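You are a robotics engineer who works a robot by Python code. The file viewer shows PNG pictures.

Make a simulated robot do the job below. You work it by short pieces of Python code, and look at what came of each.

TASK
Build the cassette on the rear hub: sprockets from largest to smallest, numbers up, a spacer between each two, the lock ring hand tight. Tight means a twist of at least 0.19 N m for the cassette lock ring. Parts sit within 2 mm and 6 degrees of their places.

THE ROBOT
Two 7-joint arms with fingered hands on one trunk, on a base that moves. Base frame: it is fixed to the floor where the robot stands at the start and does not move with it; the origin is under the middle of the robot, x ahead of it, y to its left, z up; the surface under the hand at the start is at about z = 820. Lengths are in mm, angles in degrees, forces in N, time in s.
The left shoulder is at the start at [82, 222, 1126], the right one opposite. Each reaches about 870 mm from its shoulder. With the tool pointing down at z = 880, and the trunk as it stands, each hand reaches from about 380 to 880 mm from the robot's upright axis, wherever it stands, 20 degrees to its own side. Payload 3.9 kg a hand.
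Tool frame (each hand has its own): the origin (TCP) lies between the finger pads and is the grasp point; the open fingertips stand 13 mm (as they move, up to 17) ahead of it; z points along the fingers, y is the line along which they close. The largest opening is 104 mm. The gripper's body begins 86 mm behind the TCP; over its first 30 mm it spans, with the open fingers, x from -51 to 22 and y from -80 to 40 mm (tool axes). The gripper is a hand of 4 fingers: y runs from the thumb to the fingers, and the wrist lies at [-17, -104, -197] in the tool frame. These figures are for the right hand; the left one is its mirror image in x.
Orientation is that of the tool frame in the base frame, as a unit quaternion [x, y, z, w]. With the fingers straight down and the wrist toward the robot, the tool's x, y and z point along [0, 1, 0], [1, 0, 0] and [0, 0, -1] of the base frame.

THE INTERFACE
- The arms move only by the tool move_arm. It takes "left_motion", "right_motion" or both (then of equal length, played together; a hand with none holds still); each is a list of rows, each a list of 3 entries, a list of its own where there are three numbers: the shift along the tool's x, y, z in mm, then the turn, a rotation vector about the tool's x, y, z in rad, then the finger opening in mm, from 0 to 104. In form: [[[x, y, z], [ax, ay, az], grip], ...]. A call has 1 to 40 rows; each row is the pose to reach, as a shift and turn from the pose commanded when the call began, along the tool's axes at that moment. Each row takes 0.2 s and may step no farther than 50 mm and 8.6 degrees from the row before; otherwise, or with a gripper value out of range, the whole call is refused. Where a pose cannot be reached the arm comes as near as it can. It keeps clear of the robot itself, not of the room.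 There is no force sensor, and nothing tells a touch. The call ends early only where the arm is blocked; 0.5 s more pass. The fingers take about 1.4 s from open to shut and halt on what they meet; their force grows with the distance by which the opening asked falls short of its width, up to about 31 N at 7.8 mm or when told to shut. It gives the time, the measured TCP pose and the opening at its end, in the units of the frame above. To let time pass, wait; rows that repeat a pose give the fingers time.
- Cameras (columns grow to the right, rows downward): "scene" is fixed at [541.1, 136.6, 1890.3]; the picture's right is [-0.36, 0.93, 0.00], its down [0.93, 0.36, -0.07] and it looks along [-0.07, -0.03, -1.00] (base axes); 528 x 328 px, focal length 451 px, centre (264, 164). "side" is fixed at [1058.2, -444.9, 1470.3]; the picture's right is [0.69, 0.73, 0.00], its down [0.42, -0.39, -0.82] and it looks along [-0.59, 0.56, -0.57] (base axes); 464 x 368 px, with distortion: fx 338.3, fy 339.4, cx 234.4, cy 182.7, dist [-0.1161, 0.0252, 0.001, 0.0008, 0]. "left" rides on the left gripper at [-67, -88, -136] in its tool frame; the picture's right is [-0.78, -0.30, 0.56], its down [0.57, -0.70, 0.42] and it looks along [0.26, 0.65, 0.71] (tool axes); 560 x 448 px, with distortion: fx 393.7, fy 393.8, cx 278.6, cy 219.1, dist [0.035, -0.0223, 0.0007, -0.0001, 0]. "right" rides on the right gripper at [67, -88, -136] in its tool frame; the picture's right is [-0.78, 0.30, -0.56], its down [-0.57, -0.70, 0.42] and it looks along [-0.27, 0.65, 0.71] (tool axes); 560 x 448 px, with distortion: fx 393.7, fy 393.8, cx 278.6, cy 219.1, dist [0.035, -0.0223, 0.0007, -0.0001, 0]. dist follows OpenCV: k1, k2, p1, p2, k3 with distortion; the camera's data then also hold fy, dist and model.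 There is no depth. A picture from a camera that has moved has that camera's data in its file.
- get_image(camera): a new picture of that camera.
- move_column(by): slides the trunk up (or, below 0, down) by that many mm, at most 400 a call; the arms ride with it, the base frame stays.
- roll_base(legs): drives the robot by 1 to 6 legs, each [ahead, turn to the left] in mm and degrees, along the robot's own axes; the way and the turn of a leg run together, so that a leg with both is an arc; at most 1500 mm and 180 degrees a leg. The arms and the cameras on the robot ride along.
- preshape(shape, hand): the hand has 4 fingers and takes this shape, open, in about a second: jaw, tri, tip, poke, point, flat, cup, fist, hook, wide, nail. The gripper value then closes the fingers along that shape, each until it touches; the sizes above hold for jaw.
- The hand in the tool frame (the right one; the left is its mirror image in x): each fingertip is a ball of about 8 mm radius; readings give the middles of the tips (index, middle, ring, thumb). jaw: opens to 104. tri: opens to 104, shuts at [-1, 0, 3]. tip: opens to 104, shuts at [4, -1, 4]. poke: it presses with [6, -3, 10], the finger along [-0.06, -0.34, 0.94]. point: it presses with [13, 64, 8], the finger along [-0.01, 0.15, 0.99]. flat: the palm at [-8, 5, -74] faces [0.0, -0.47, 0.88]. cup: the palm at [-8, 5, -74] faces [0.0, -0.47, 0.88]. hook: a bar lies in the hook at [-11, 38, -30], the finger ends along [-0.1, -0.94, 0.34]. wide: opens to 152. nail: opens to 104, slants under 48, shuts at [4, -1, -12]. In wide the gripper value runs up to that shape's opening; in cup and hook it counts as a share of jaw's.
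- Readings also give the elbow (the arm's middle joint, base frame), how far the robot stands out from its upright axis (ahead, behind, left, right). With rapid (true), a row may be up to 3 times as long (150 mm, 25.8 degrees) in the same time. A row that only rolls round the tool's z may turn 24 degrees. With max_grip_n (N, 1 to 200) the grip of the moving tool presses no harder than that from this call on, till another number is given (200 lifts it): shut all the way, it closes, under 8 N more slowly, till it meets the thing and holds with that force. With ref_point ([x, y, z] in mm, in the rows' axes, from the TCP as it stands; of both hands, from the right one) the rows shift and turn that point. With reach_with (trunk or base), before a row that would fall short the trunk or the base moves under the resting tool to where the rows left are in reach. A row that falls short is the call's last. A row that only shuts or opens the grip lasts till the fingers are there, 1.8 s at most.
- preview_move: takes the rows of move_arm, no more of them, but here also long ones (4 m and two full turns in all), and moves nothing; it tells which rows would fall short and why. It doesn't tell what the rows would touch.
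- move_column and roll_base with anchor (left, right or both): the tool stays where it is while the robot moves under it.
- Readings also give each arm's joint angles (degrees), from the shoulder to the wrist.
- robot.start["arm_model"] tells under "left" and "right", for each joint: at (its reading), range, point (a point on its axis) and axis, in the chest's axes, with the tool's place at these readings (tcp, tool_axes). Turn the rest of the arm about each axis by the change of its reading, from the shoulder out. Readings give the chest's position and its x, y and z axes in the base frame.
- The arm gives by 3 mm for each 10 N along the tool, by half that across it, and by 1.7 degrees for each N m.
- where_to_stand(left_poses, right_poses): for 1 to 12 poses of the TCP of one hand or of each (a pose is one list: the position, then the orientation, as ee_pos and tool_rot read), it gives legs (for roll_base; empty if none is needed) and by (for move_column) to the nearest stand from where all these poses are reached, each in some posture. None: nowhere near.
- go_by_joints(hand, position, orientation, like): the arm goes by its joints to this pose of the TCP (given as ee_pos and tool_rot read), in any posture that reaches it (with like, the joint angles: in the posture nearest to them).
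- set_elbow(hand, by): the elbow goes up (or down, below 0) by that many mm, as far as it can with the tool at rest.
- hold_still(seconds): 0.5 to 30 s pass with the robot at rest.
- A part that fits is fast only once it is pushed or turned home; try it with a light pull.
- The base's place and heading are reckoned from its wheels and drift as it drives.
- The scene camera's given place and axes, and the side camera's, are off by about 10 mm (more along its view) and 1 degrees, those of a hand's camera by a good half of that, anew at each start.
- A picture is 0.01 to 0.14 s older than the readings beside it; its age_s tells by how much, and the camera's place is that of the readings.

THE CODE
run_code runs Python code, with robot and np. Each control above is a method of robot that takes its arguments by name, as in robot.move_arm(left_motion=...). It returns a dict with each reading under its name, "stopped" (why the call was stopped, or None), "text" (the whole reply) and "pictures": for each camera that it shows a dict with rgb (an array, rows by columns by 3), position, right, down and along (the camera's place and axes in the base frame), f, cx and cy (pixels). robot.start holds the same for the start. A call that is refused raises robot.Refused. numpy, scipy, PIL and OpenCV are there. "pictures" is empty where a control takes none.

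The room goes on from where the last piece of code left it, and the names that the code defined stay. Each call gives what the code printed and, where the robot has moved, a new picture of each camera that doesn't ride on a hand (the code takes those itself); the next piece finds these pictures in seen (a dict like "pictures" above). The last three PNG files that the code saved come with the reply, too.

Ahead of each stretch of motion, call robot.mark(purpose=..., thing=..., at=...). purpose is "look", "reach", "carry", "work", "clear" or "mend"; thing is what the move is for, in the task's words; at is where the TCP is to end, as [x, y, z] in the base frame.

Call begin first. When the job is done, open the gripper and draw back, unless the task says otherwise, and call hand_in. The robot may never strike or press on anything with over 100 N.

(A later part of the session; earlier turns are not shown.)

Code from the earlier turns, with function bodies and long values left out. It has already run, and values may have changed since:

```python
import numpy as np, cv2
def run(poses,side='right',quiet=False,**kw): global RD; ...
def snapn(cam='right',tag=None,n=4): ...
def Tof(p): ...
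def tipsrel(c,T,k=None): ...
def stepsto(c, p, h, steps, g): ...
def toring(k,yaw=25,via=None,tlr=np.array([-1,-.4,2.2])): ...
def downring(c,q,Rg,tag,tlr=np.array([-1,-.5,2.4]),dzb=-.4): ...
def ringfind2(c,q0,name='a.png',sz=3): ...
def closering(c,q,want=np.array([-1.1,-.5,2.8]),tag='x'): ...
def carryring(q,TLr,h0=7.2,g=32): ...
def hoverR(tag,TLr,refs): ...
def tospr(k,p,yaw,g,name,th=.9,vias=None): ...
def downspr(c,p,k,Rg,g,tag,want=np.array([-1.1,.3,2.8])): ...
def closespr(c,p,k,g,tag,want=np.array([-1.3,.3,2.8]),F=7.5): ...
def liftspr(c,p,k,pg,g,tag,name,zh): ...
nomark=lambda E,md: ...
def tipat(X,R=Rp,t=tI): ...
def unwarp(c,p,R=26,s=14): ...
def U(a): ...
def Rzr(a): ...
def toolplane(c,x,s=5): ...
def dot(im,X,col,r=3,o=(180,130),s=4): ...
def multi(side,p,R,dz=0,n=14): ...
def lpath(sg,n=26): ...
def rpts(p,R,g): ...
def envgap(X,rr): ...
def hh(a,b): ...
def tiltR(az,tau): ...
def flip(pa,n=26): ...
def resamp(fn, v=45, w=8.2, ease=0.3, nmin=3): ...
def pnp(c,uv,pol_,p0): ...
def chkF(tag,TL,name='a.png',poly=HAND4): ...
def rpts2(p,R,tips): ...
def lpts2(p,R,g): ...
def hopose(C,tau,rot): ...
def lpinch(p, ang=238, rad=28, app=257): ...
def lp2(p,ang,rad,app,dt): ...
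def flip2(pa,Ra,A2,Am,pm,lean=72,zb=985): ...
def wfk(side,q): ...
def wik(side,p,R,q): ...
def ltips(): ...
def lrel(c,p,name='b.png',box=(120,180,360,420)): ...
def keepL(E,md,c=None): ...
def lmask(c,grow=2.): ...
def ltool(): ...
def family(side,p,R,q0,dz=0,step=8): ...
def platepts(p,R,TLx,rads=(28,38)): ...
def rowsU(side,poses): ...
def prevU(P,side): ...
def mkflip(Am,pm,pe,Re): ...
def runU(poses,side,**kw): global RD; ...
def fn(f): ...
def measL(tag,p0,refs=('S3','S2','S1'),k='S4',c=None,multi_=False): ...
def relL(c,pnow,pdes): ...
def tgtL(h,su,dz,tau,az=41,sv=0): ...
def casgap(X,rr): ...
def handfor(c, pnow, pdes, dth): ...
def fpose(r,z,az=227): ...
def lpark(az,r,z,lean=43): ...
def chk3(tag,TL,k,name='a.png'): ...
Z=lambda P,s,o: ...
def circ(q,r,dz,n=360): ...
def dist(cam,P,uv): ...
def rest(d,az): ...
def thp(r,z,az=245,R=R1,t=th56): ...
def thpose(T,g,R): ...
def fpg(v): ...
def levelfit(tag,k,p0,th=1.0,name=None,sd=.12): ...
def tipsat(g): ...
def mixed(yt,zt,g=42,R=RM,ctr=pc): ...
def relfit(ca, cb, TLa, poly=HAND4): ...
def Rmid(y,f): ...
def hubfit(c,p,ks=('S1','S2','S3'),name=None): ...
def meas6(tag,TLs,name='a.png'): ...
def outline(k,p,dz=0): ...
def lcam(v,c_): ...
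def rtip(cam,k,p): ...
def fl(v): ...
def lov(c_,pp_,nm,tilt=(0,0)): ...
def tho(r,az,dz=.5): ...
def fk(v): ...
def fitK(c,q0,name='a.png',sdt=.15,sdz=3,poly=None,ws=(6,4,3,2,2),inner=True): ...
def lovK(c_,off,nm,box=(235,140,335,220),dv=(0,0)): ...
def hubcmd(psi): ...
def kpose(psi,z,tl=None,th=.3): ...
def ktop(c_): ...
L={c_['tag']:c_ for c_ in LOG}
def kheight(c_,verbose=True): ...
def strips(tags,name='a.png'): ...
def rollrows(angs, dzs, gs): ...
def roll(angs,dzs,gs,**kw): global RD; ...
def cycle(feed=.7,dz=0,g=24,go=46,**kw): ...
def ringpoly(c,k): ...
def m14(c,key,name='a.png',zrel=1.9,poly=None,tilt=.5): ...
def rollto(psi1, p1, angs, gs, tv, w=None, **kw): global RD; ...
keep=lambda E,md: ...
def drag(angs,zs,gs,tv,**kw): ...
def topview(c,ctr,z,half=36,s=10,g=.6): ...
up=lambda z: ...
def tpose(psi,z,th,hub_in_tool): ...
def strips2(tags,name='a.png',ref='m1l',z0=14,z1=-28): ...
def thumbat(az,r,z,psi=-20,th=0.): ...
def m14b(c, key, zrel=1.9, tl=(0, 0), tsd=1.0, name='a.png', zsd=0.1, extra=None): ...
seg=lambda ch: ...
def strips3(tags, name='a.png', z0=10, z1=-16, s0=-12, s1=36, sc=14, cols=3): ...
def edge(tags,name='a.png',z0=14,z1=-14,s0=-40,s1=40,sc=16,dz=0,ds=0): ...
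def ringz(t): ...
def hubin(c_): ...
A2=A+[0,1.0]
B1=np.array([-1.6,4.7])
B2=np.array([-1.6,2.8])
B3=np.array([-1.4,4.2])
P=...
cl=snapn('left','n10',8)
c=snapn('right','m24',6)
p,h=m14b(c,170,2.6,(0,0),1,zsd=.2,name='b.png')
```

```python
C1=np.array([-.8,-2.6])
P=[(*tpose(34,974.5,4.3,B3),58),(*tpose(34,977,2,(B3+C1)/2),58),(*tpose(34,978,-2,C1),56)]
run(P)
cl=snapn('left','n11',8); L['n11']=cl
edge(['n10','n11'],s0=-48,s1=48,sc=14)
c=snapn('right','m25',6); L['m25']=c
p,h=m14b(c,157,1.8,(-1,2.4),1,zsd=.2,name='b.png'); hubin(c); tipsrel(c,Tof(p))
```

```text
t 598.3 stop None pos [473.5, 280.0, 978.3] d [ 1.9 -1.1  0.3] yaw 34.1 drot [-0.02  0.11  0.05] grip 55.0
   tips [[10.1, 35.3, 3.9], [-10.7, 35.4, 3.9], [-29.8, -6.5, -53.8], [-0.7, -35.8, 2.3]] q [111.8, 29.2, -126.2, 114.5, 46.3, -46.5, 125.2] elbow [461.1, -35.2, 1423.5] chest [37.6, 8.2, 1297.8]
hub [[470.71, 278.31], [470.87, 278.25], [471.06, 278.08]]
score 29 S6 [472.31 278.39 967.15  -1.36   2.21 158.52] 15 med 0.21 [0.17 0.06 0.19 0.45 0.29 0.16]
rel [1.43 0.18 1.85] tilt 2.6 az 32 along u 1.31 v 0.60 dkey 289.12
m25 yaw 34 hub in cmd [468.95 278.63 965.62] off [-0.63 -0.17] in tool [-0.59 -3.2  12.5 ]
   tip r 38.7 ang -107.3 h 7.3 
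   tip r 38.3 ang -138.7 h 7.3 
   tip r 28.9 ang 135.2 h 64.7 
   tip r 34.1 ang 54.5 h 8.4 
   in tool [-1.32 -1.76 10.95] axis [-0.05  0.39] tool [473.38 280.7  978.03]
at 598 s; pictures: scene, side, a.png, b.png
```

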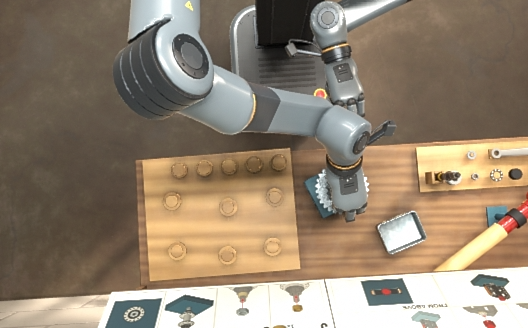

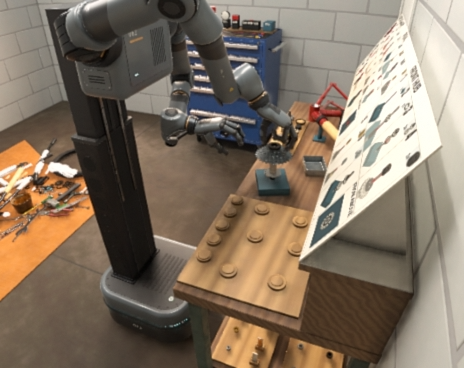

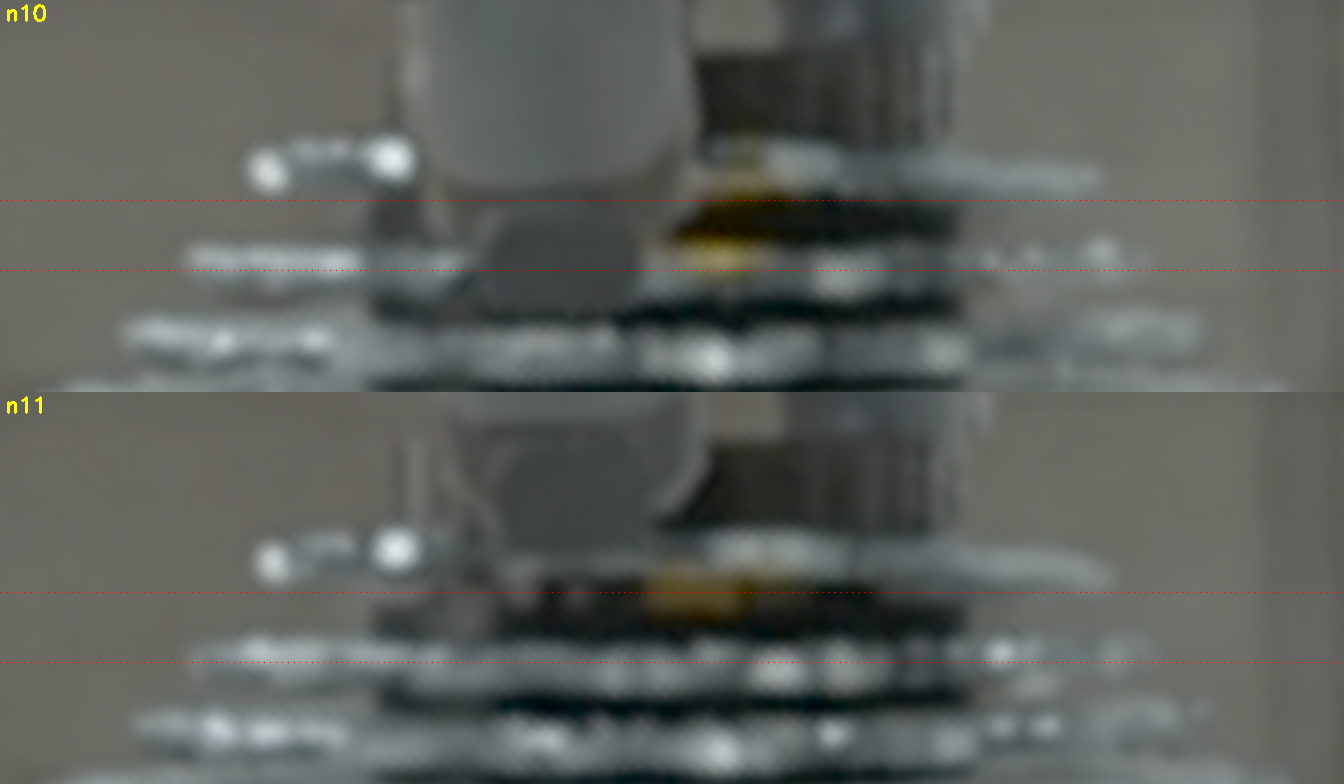

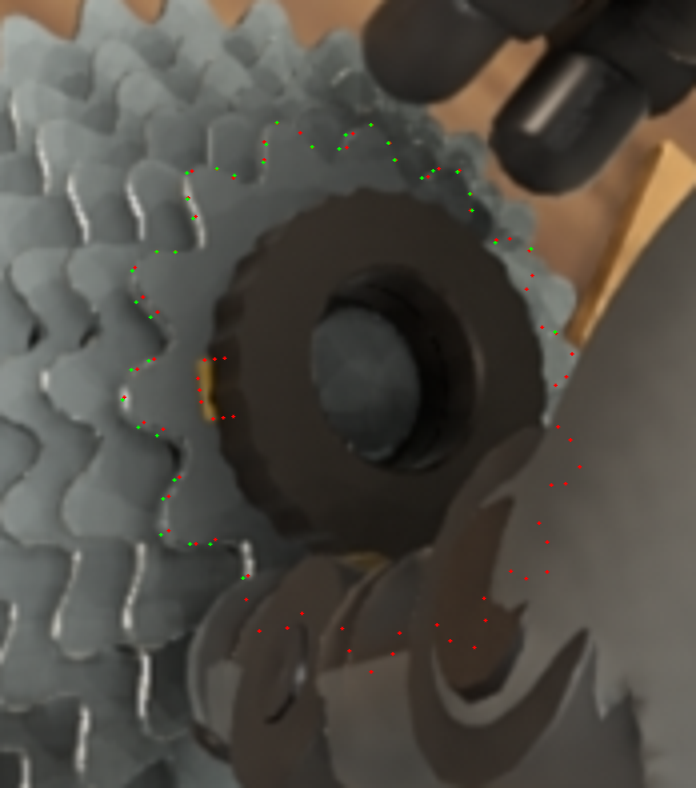

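```python
C1=np.array([-.9,-3.1])
P=[(*tpose(34,974.5,-2,C1),56),(*tpose(34,972.2,-2,C1),56),(*tpose(34,971.6,-2,C1),56)]
run(P)
cl=snapn('left','n12',8); L['n12']=cl
edge(['n11','n12'],s0=-48,s1=48,sc=14)
c=snapn('right','m26',6); L['m26']=c
p,h=m14b(c,158,2.6,(0,0),1.5,zsd=.2,name='b.png'); hubin(c); tipsrel(c,Tof(p))
```

```text
t 599.3 stop None pos [472.6, 281.4, 970.2] d [ 0.6 -0.1 -1.4] yaw 33.9 drot [-0.27  0.12 -0.1 ] grip 55.6
   tips [[10.1, 35.3, 3.9], [-10.7, 35.4, 3.9], [-29.8, -6.5, -53.8], [-0.2, -38.0, 2.6]] q [110.6, 28.6, -126.4, 113.7, 45.3, -46.7, 125.7] elbow [461.9, -29.9, 1415.6] chest [37.3, 7.9, 1297.8]
hub [[469.04, 279.0], [469.31, 279.2], [469.28, 278.78]]
score 34 S6 [470.73 279.27 967.91   0.54  -0.29 158.21] 18 med 0.13 [0.17 0.05 0.19 0.43 0.25 0.13]
rel [1.52 0.28 2.61] tilt 0.6 az 242 along u -0.96 v -1.20 dkey 288.81
m26 yaw 34 hub in cmd [469.43 279.52 965.76] off [-0.16  0.72] in tool [-0.21 -3.04  5.95]
   tip r 39.2 ang -108.6 h -3.8 
   tip r 39.2 ang -139.4 h -3.7 
   tip r 29.1 ang 143.2 h 56.0 
   tip r 35.5 ang 55.3 h 1.0 
   in tool [-0.49 -2.53  1.94] axis [-0.23 -2.72] tool [472.61 281.13 969.76]
at 599 s; pictures: scene, side, a.png, b.png
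```

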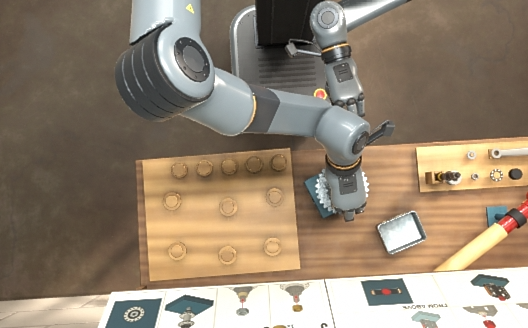

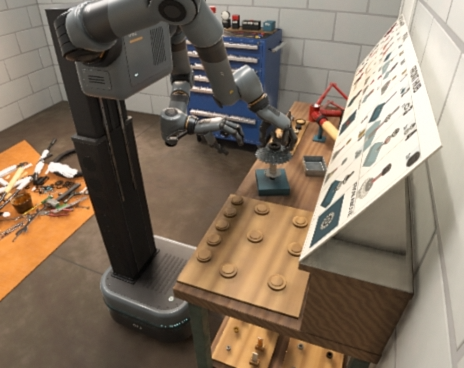

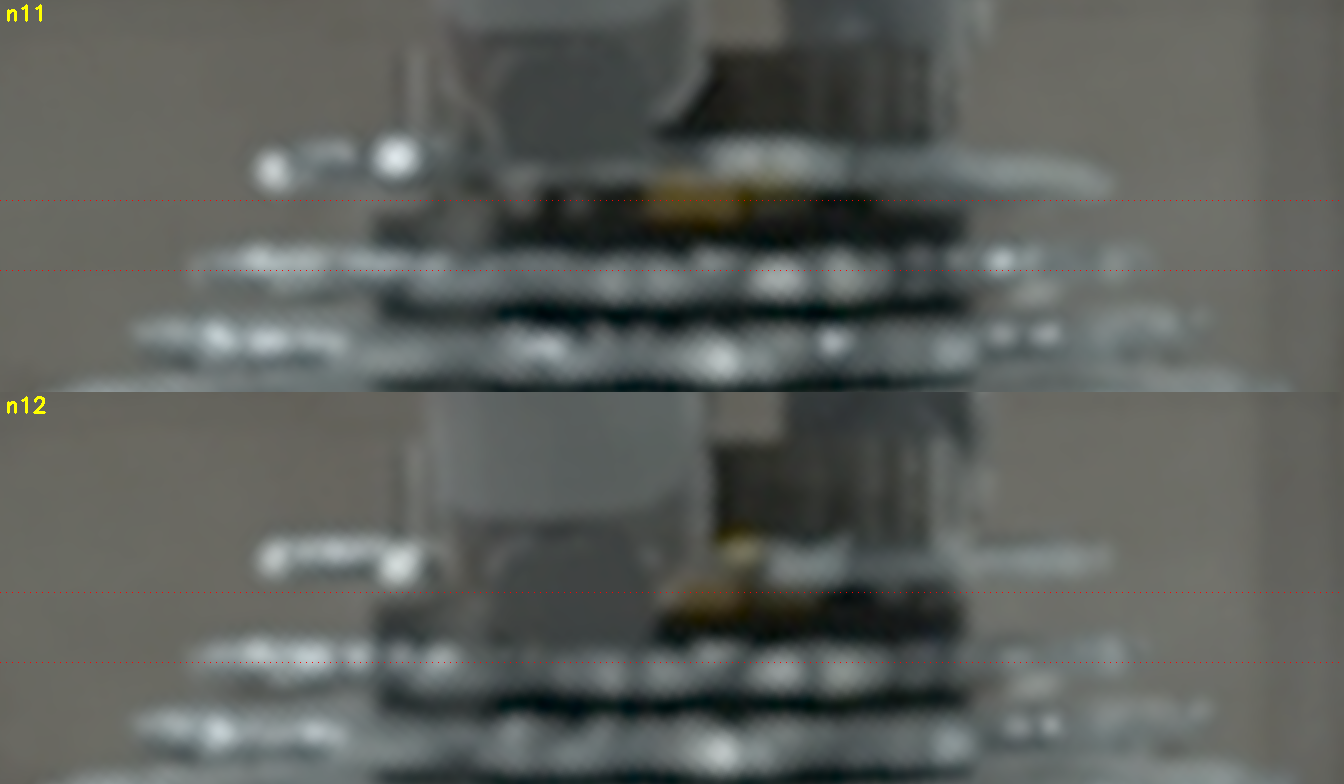

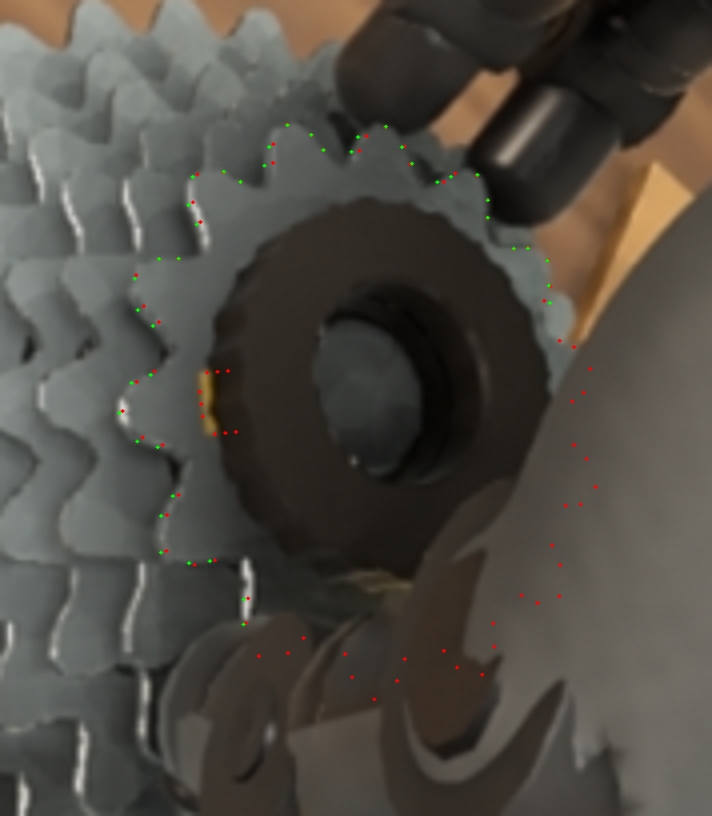

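```python
C2=np.array([-.9,-2.4])
P=[(*tpose(34,971.6,-2,C2),50.5),(*tpose(34,971.9,-2,C2),50.5)]+[(*tpose(ps,972.1,-2,C2),50.5) for ps in (36,41,48,56,64,72,79,83)]
run(P,max_grip_n=9)
cl=snapn('left','n13',8); L['n13']=cl
edge(['n12','n13'],s0=-48,s1=48,sc=14)
c=snapn('right','m27',6); L['m27']=c
p,h=m14b(c,204,2.6,(0,0),1.5,zsd=.2,name='b.png'); hubin(c); tipsrel(c,Tof(p))
```

```text
t 602.0 stop None pos [469.8, 280.4, 973.3] d [ 1.2 -1.   1.2] yaw 83.3 drot [ 0.04 -0.12  0.35] grip 48.0
   tips [[10.0, 31.5, 4.0], [-11.9, 32.2, 3.8], [-29.5, -6.9, -57.3], [0.6, -32.1, 3.2]] q [108.5, 36.3, -132.1, 106.6, 21.3, -8.9, 97.0] elbow [478.9, -70.1, 1411.7] chest [36.3, 8.0, 1298.4]
hub [[468.89, 277.26], [468.88, 277.49], [469.07, 277.34]]
score 36 S6 [468.1  277.2  967.69   2.96   0.17 189.71] 26 med 0.16 [0.1  0.11 0.19 0.29 0.29 0.11]
rel [-0.84 -0.16  2.39] tilt 3.0 az 273 along u 0.11 v 0.85 dkey 320.31
m27 yaw 83 hub in cmd [468.54 278.78 963.25] off [-0.65  0.32] in tool [-0.21 -2.27  8.94]
   tip r 35.9 ang -91.8 h -1.7 
   tip r 37.8 ang -126.2 h -1.4 
   tip r 29.8 ang 167.1 h 63.0 
   tip r 28.5 ang 74.3 h 4.6 
   in tool [ 0.94 -3.31  5.34] axis [-0.59 -4.88] tool [469.44 280.56 972.92]
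at 602 s; pictures: scene, side, a.png, b.png
```

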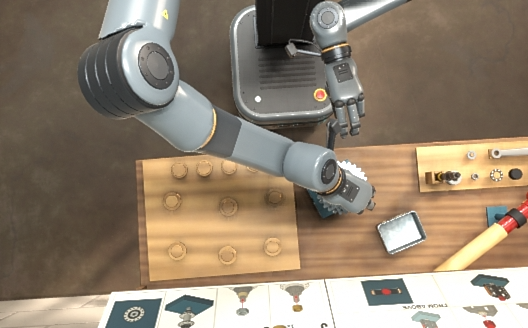

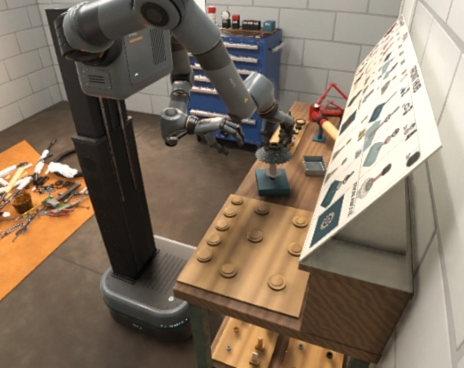

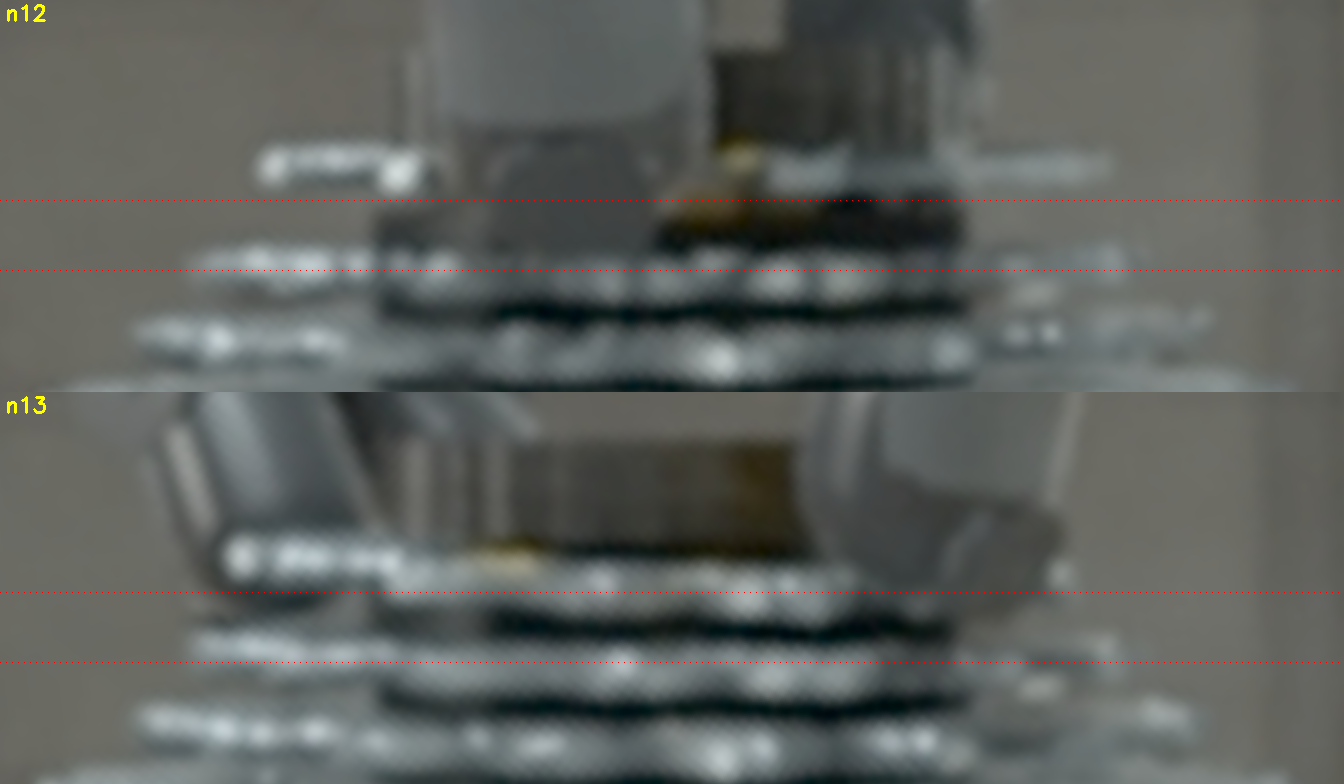

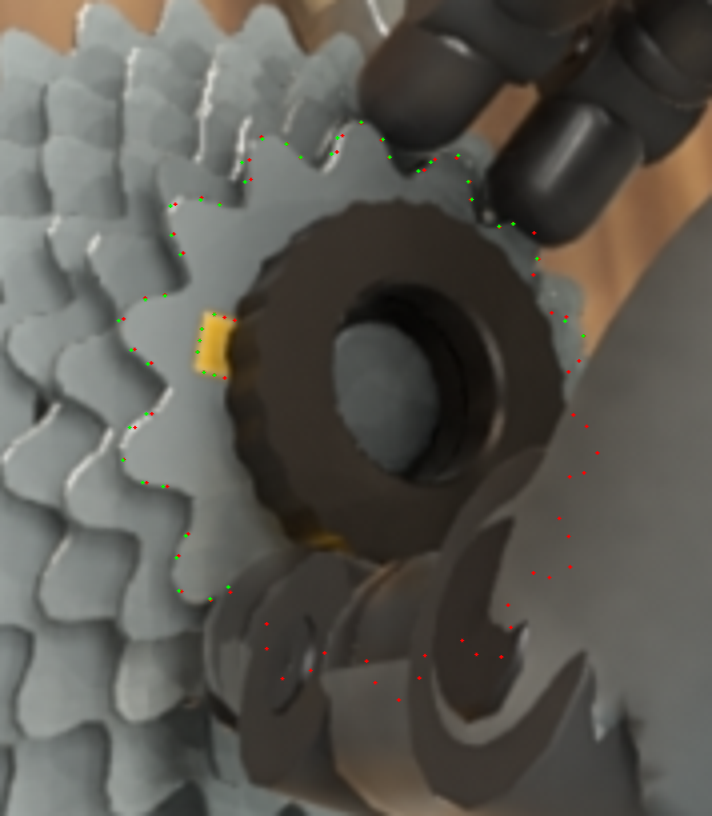

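```python
D1=np.array([-1.0,-2.7])
p1,R1=tpose(12,979,.8,D1)
P=[(*tpose(83,975.5,-2,C2),58),(*tpose(81,979,-1.5,C2),58)]+[(*tpose(ps,979.5,th,D1),g) for ps,th,g in ((74,-1,58),(66,-.5,58),(57.6,0,58),(49.2,.3,56),(40.8,.6,56),(32.4,.8,56),(24,.8,56),(17,.8,56))]+[(p1,R1,56)]
run(P)
cl=snapn('left','n14',8); L['n14']=cl
edge(['n3','n14'],s0=-48,s1=48,sc=14)
c=snapn('right','m28',6); L['m28']=c
p,h=m14b(c,189,.8,(0,0),1.5,zsd=.2,name='b.png'); hubin(c); tipsrel(c,Tof(p))
```

```text
t 604.7 stop None pos [472.4, 279.6, 978.5] d [ 0.4 -0.9 -0.5] yaw 12.0 drot [-0.17  0.05  0.02] grip 56.0
   tips [[9.7, 35.0, 3.7], [-10.8, 36.6, 4.6], [-29.5, -7.1, -53.4], [-0.9, -36.2, 3.6]] q [108.6, 24.2, -119.9, 112.2, 57.0, -64.5, 137.8] elbow [456.3, -12.0, 1404.2] chest [36.0, 8.4, 1298.5]
hub [[469.35, 279.61], [469.31, 279.58], [469.65, 279.38]]
score 33 S6 [469.16 280.3  966.05  -0.25   1.25 189.51] 16 med 0.14 [0.12 0.08 0.19 0.39 0.23 0.15]
rel [-0.28  0.78  0.75] tilt 1.3 az 11 along u -0.12 v -0.82 dkey 320.11
m28 yaw 12 hub in cmd [469.56 279.24 965.7 ] off [-0.2   0.29] in tool [-0.68 -2.86 13.26]
   tip r 39.3 ang -163.6 h 9.3 
   tip r 41.3 ang 167.0 h 8.5 
   tip r 30.2 ang 81.4 h 65.1 
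   tip r 33.0 ang 4.7 h 7.0 
   in tool [ 0.34 -3.43 11.72] axis [-0.19  1.91] tool [472.45 280.7  977.82]
at 605 s; pictures: scene, side, a.png, b.png
```

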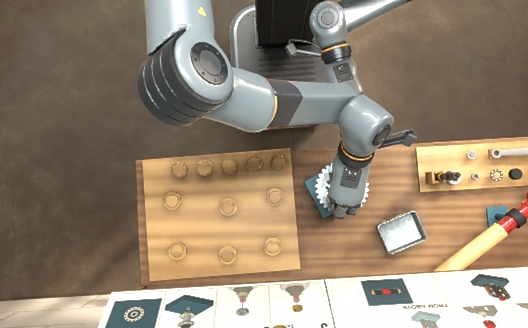

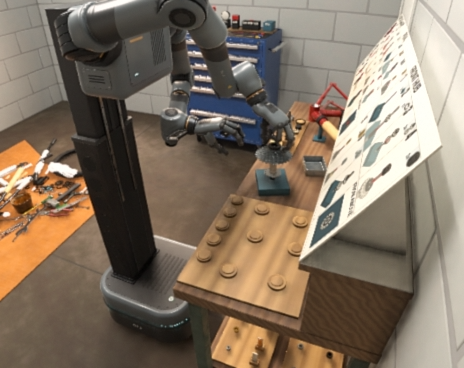

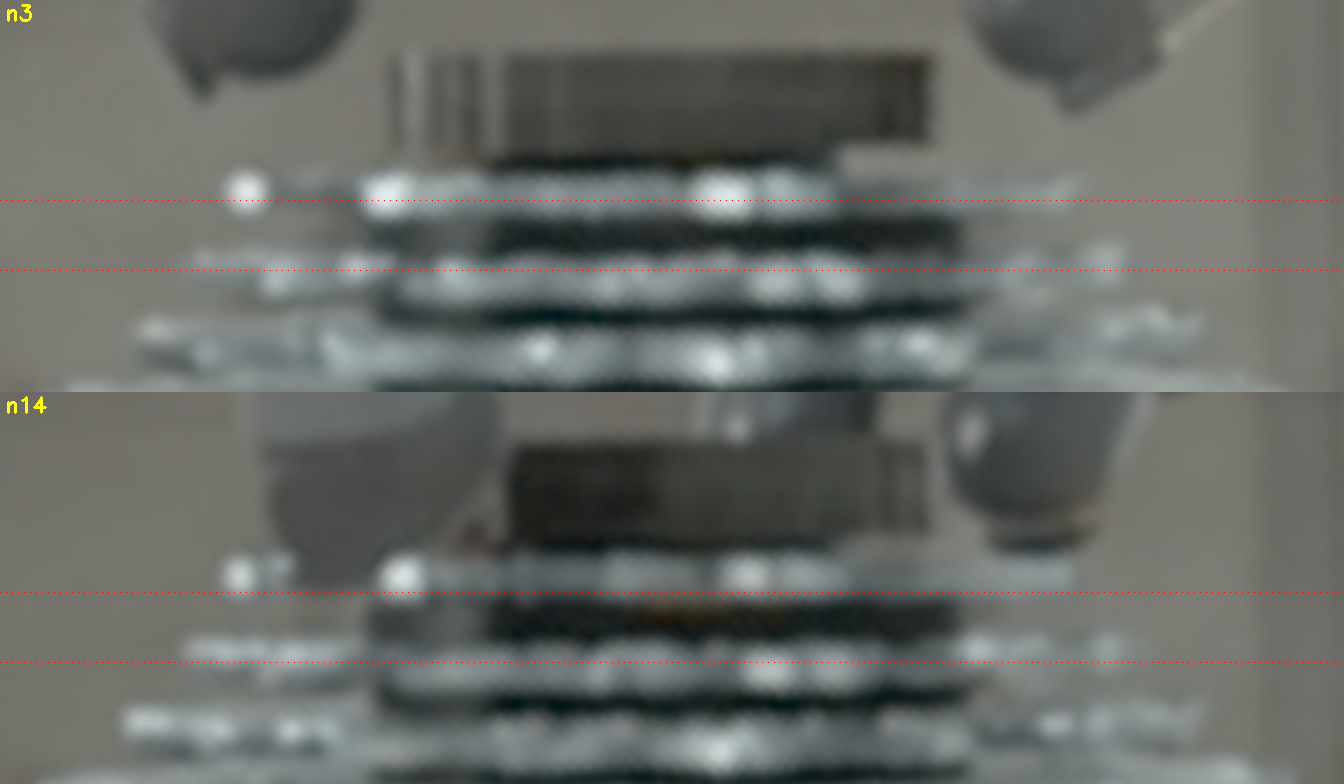

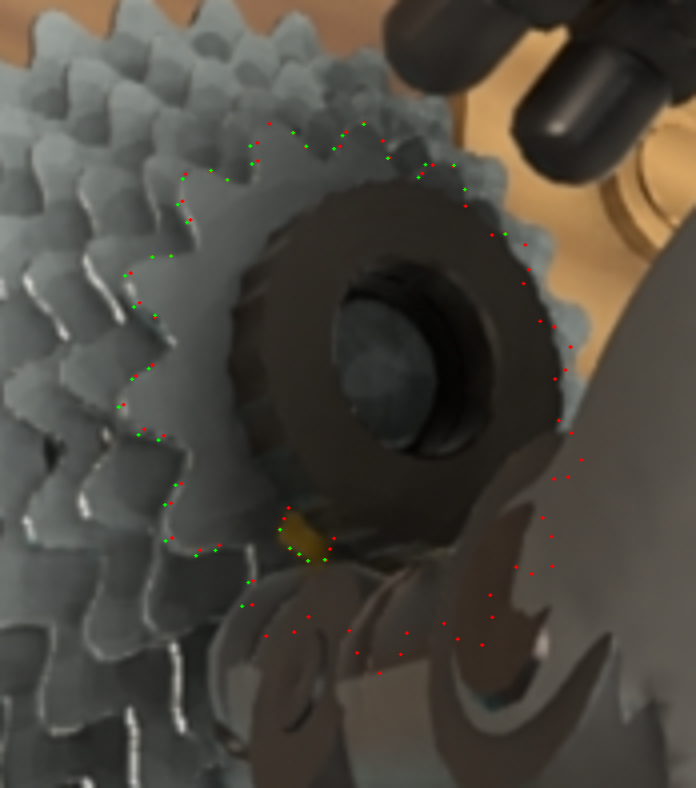

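```python
D1=np.array([-.9,-2.4])
P=[(*tpose(10,975,.8,D1),56),(*tpose(9,971.5,.8,D1),56),(*tpose(9,970.0,.8,D1),56)]
run(P)
cl=snapn('left','n15',8); L['n15']=cl
edge(['n14','n15'],s0=-48,s1=48,sc=14)
c=snapn('right','m29',6); L['m29']=c
p,h=m14b(c,189,1.4,(0,-3),1.5,zsd=.2,name='b.png'); hubin(c); tipsrel(c,Tof(p))
```

```text
t 605.8 stop None pos [471.4, 279.9, 969.3] d [-0.5 -0.3 -0.7] yaw 9.2 drot [-0.1   0.47  0.17] grip 56.9
   tips [[9.7, 35.0, 3.7], [-10.8, 36.6, 4.6], [-29.5, -7.1, -53.4], [0.1, -37.9, 3.8]] q [107.3, 22.9, -119.5, 110.6, 58.2, -65.9, 139.6] elbow [458.3, -6.6, 1393.2] chest [37.9, 8.3, 1299.0]
hub [[470.02, 279.34], [470.25, 279.21], [470.37, 279.19]]
score 33 S6 [469.73 280.39 966.59   0.36  -3.1  189.1 ] 22 med 0.15 [0.12 0.08 0.18 0.29 0.21 0.14]
rel [-0.48  1.14  1.29] tilt 3.1 az 187 along u 0.35 v 1.19 dkey 319.70
m29 yaw 9 hub in cmd [470.15 279.27 964.8 ] off [0.36 0.3 ] in tool [-0.66 -1.9   5.18]
   tip r 39.2 ang -166.9 h -3.2 
   tip r 41.4 ang 163.7 h -4.3 
   tip r 30.7 ang 87.6 h 55.6 
   tip r 34.7 ang 1.3 h -0.0 
   in tool [ 0.87 -3.27  2.18] axis [ 0.27 -2.62] tool [473.08 280.04 968.8 ]
at 606 s; pictures: scene, side, a.png, b.png
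```

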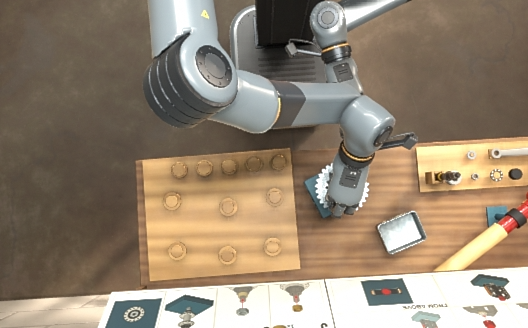

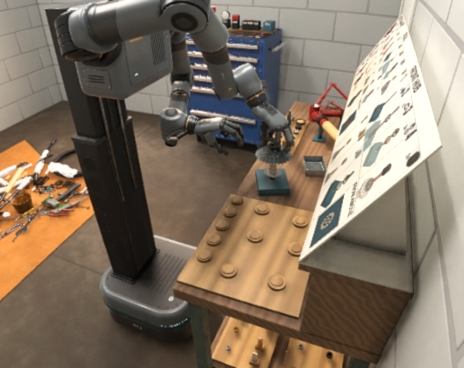

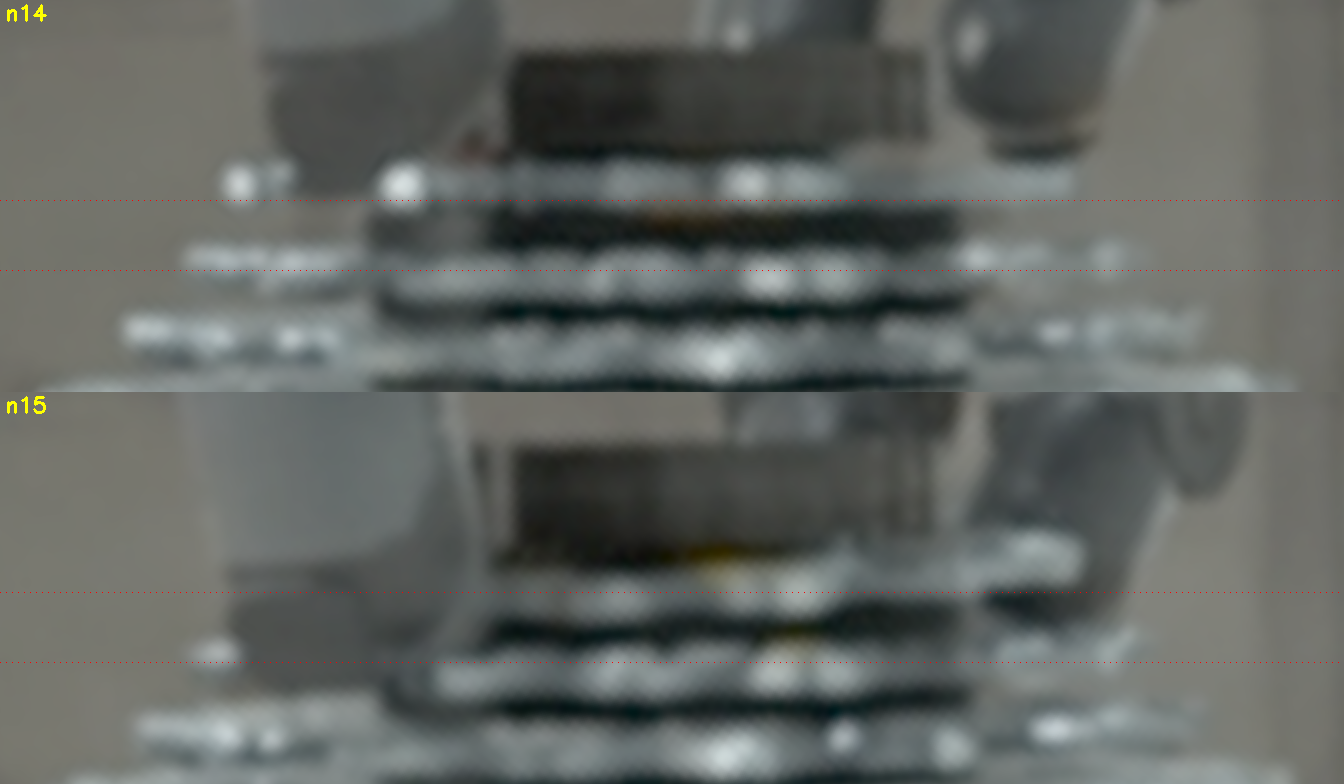

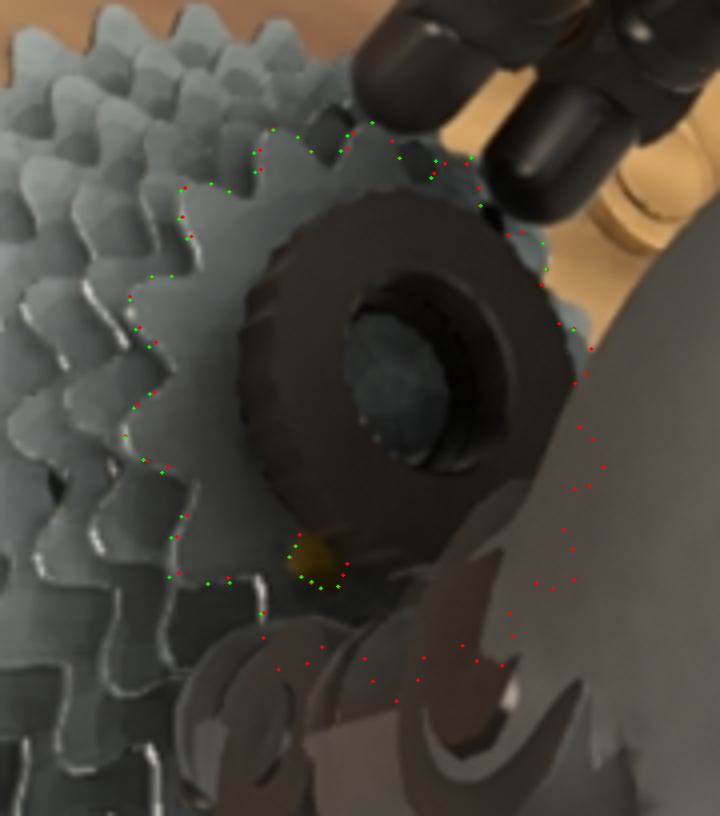

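```python
D2=np.array([-.7,-.4])
P=[(*tpose(9,970.0,.8,D2),49),(*tpose(9,970.0,.8,D2),49),(*tpose(12,970.0,.8,D2),49),(*tpose(15,970.0,.8,D2),49),(*tpose(15,970.9,-1.2,D2),49),(*tpose(15,971.9,-3.2,D2),49)]
run(P,max_grip_n=9)
cl=snapn('left','n16',8); L['n16']=cl
edge(['n15','n16'],s0=-48,s1=48,sc=14)
c=snapn('right','m30',6); L['m30']=c
p,h=m14b(c,194,2.2,(0,-1),1.5,zsd=.3,name='b.png'); hubin(c); tipsrel(c,Tof(p))
```

```text
t 607.5 stop None pos [473.0, 279.7, 973.5] d [ 2.4 -0.2  1.6] yaw 14.9 drot [-0.15 -0.03 -0.04] grip 45.6
   tips [[10.0, 30.3, 3.6], [-11.1, 32.1, 4.1], [-29.8, -5.3, -64.6], [0.1, -29.6, 3.3]] q [108.3, 25.8, -119.9, 111.5, 58.6, -59.8, 132.7] elbow [461.9, -18.1, 1402.4] chest [36.8, 8.8, 1296.4]
hub [[469.97, 278.14], [469.81, 278.02], [470.17, 277.87]]
score 33 S6 [468.4  279.41 967.69   1.31  -4.14 190.57] 22 med 0.34 [0.17 0.09 0.24 0.43 0.3  0.12]
rel [-1.59  1.4   2.39] tilt 4.3 az 198 along u 1.09 v 1.82 dkey 321.17
m30 yaw 15 hub in cmd [468.   278.69 963.93] off [-1.74 -0.24] in tool [-0.48 -2.37  8.11]
   tip r 35.0 ang -161.3 h -2.4 
   tip r 37.8 ang 165.1 h -3.0 
   tip r 31.7 ang 108.1 h 70.1 
   tip r 25.4 ang 6.9 h 5.8 
   in tool [ 1.29 -3.66  5.73] axis [-0.29 -7.48] tool [472.57 279.19 973.2 ]
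at 607 s; pictures: scene, side, a.png, b.png
```

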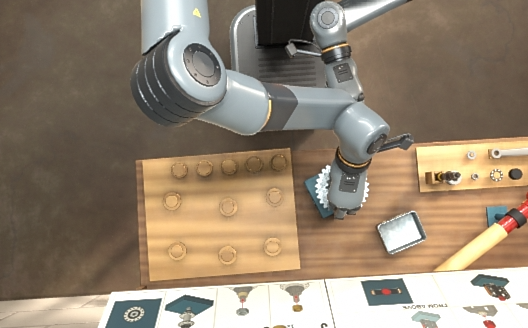

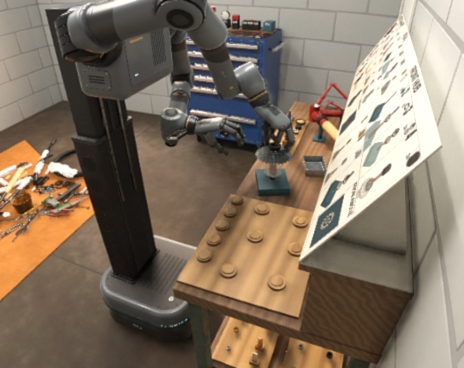

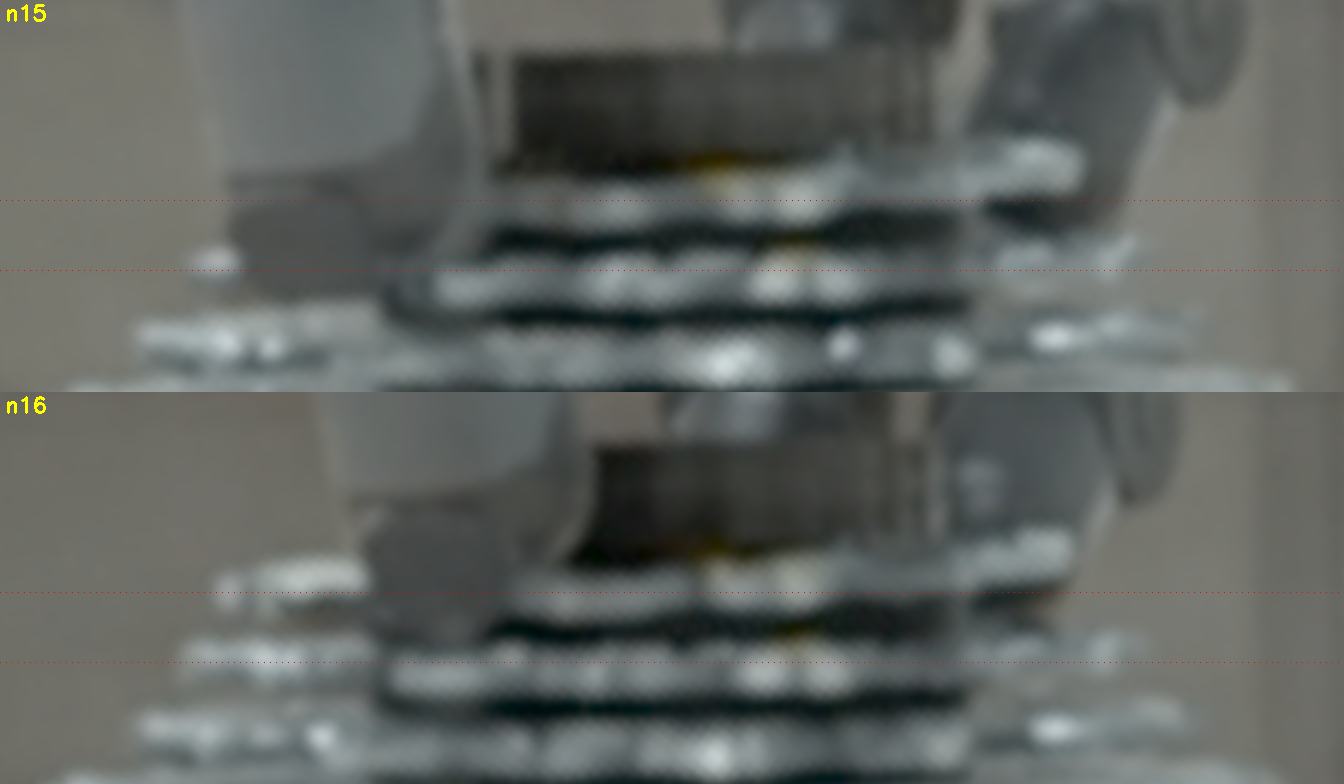

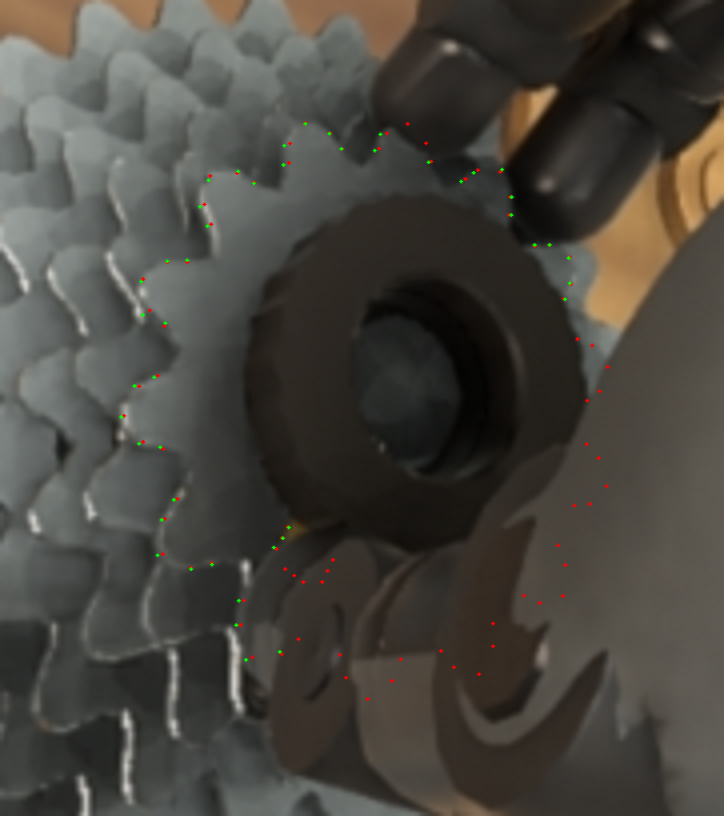

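```python
P=[(*tpose(ps,971.9,-3.0,D2),49) for ps in (17,22,28,34,39,41)]
run(P)
cl=snapn('left','n17',8); L['n17']=cl
edge(['n16','n17'],s0=-48,s1=48,sc=14)
c=snapn('right','m31',6); L['m31']=c
p,h=m14b(c,196,1.4,(2,-3),1.5,zsd=.3,name='b.png'); hubin(c); tipsrel(c,Tof(p))
```

```text
t 609.2 stop None pos [471.6, 280.0, 972.6] d [1.8 0.  0.7] yaw 40.7 drot [ 0.1  -0.29 -0.28] grip 46.2
   tips [[10.0, 30.3, 3.6], [-11.1, 32.1, 4.1], [-30.4, -6.9, -56.2], [-0.2, -32.2, 2.6]] q [107.7, 31.9, -124.7, 113.8, 42.2, -44.3, 118.1] elbow [472.3, -48.2, 1407.9] chest [36.9, 8.8, 1299.4]
hub [[470.09, 278.84], [470.06, 278.83], [470.33, 278.66]]
score 37 S6 [468.53 278.06 966.62   2.28  -3.21 200.05] 28 med 0.20 [0.16 0.04 0.25 0.39 0.26 0.13]
rel [-1.63 -0.71  1.32] tilt 3.9 az 215 along u 1.74 v 0.37 dkey 330.65
m31 yaw 41 hub in cmd [468.09 277.8  963.81] off [-1.44 -0.95] in tool [-0.47 -2.31  8.22]
   tip r 36.2 ang -143.7 h -1.5 
   tip r 38.4 ang -176.5 h -2.3 
   tip r 31.5 ang 119.5 h 61.9 
   tip r 27.1 ang 21.9 h 6.6 
   in tool [ 0.32 -4.55  6.06] axis [ 0.34 -6.57] tool [472.39 280.98 972.46]
at 609 s; pictures: scene, side, a.png, b.png
```

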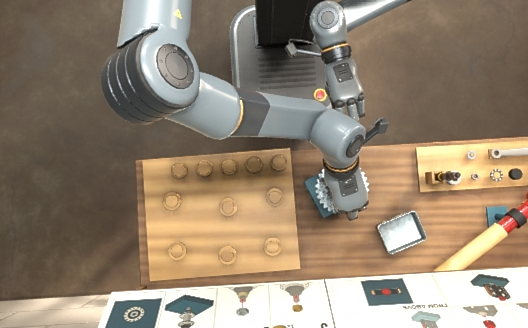

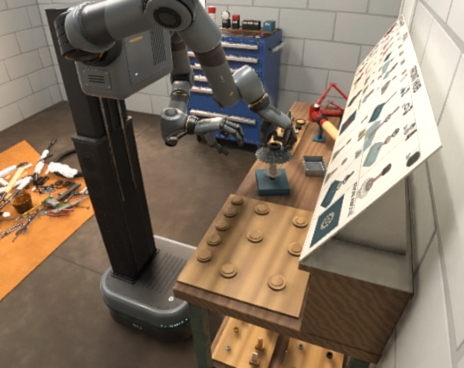

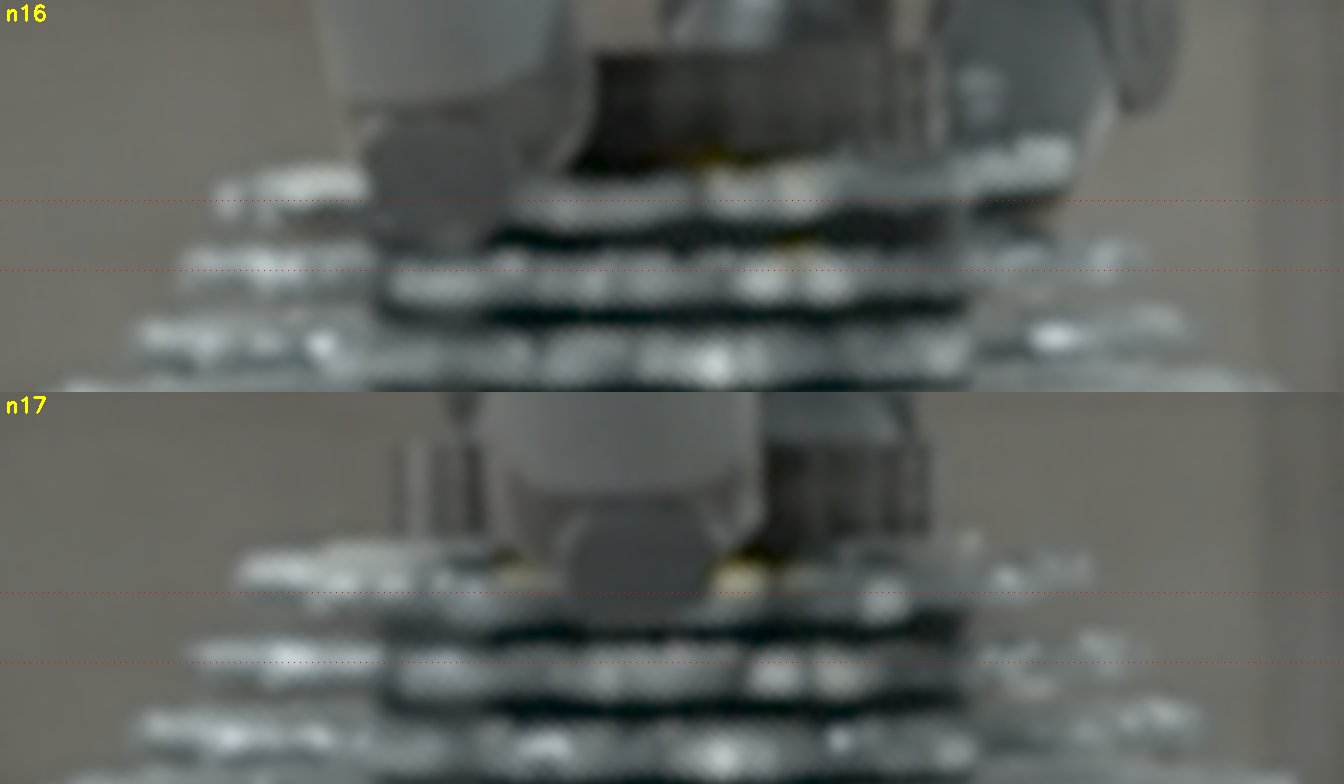

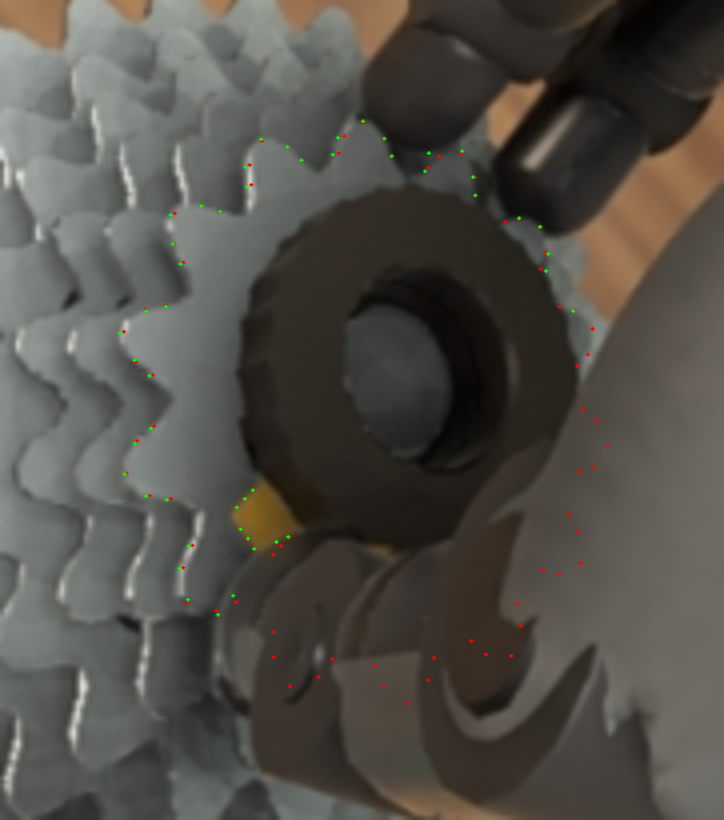

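```python
P=[(*tpose(41,975.5,-2.5,D2),50),(*tpose(41,978,-1,D2+[0,1]),59),(*tpose(41,979,2.5,B1),59),(*tpose(41,976,4.3,B1),56),(*tpose(41,972.8,4.3,B1),56),(*tpose(41,971.4,4.3,B1),56)]
run(P)
cl=snapn('left','n18',8); L['n18']=cl
edge(['n17','n18'],s0=-48,s1=48,sc=14)
c=snapn('right','m32',6); L['m32']=c
p,h=m14b(c,200,2.5,(0,0),1.5,zsd=.2,name='b.png'); hubin(c); tipsrel(c,Tof(p))
```

```text
t 610.8 stop None pos [464.5, 276.1, 969.9] d [ 0.2 -0.2 -1.5] yaw 40.9 drot [ 0.01  0.07 -0.08] grip 56.3
   tips [[9.8, 35.5, 4.3], [-11.2, 35.6, 4.5], [-30.0, -7.4, -53.9], [-0.1, -37.4, 3.1]] q [104.5, 33.0, -125.3, 116.9, 28.6, -51.2, 126.5] elbow [480.1, -56.5, 1391.1] chest [37.3, 8.7, 1299.8]
hub [[469.09, 278.89], [469.39, 279.25], [469.5, 278.89]]
score 32 S6 [466.19 277.66 967.8   -0.48  -1.   200.39] 18 med 0.07 [0.16 0.08 0.19 0.37 0.33 0.22]
rel [-3.13 -1.35  2.5 ] tilt 1.1 az 154 along u 2.24 v -2.58 dkey 330.99
m32 yaw 41 hub in cmd [468.86 278.36 964.98] off [-0.67 -0.39] in tool [-1.45  4.34  6.76]
   tip r 36.5 ang -143.7 h 0.9 
   tip r 36.9 ang -176.9 h 0.3 
   tip r 33.0 ang 90.1 h 55.4 
   tip r 37.7 ang 20.5 h -2.9 
   in tool [-0.11  0.43  2.68] axis [1.06 3.77] tool [465.65 277.33 970.44]
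at 611 s; pictures: scene, side, a.png, b.png
```

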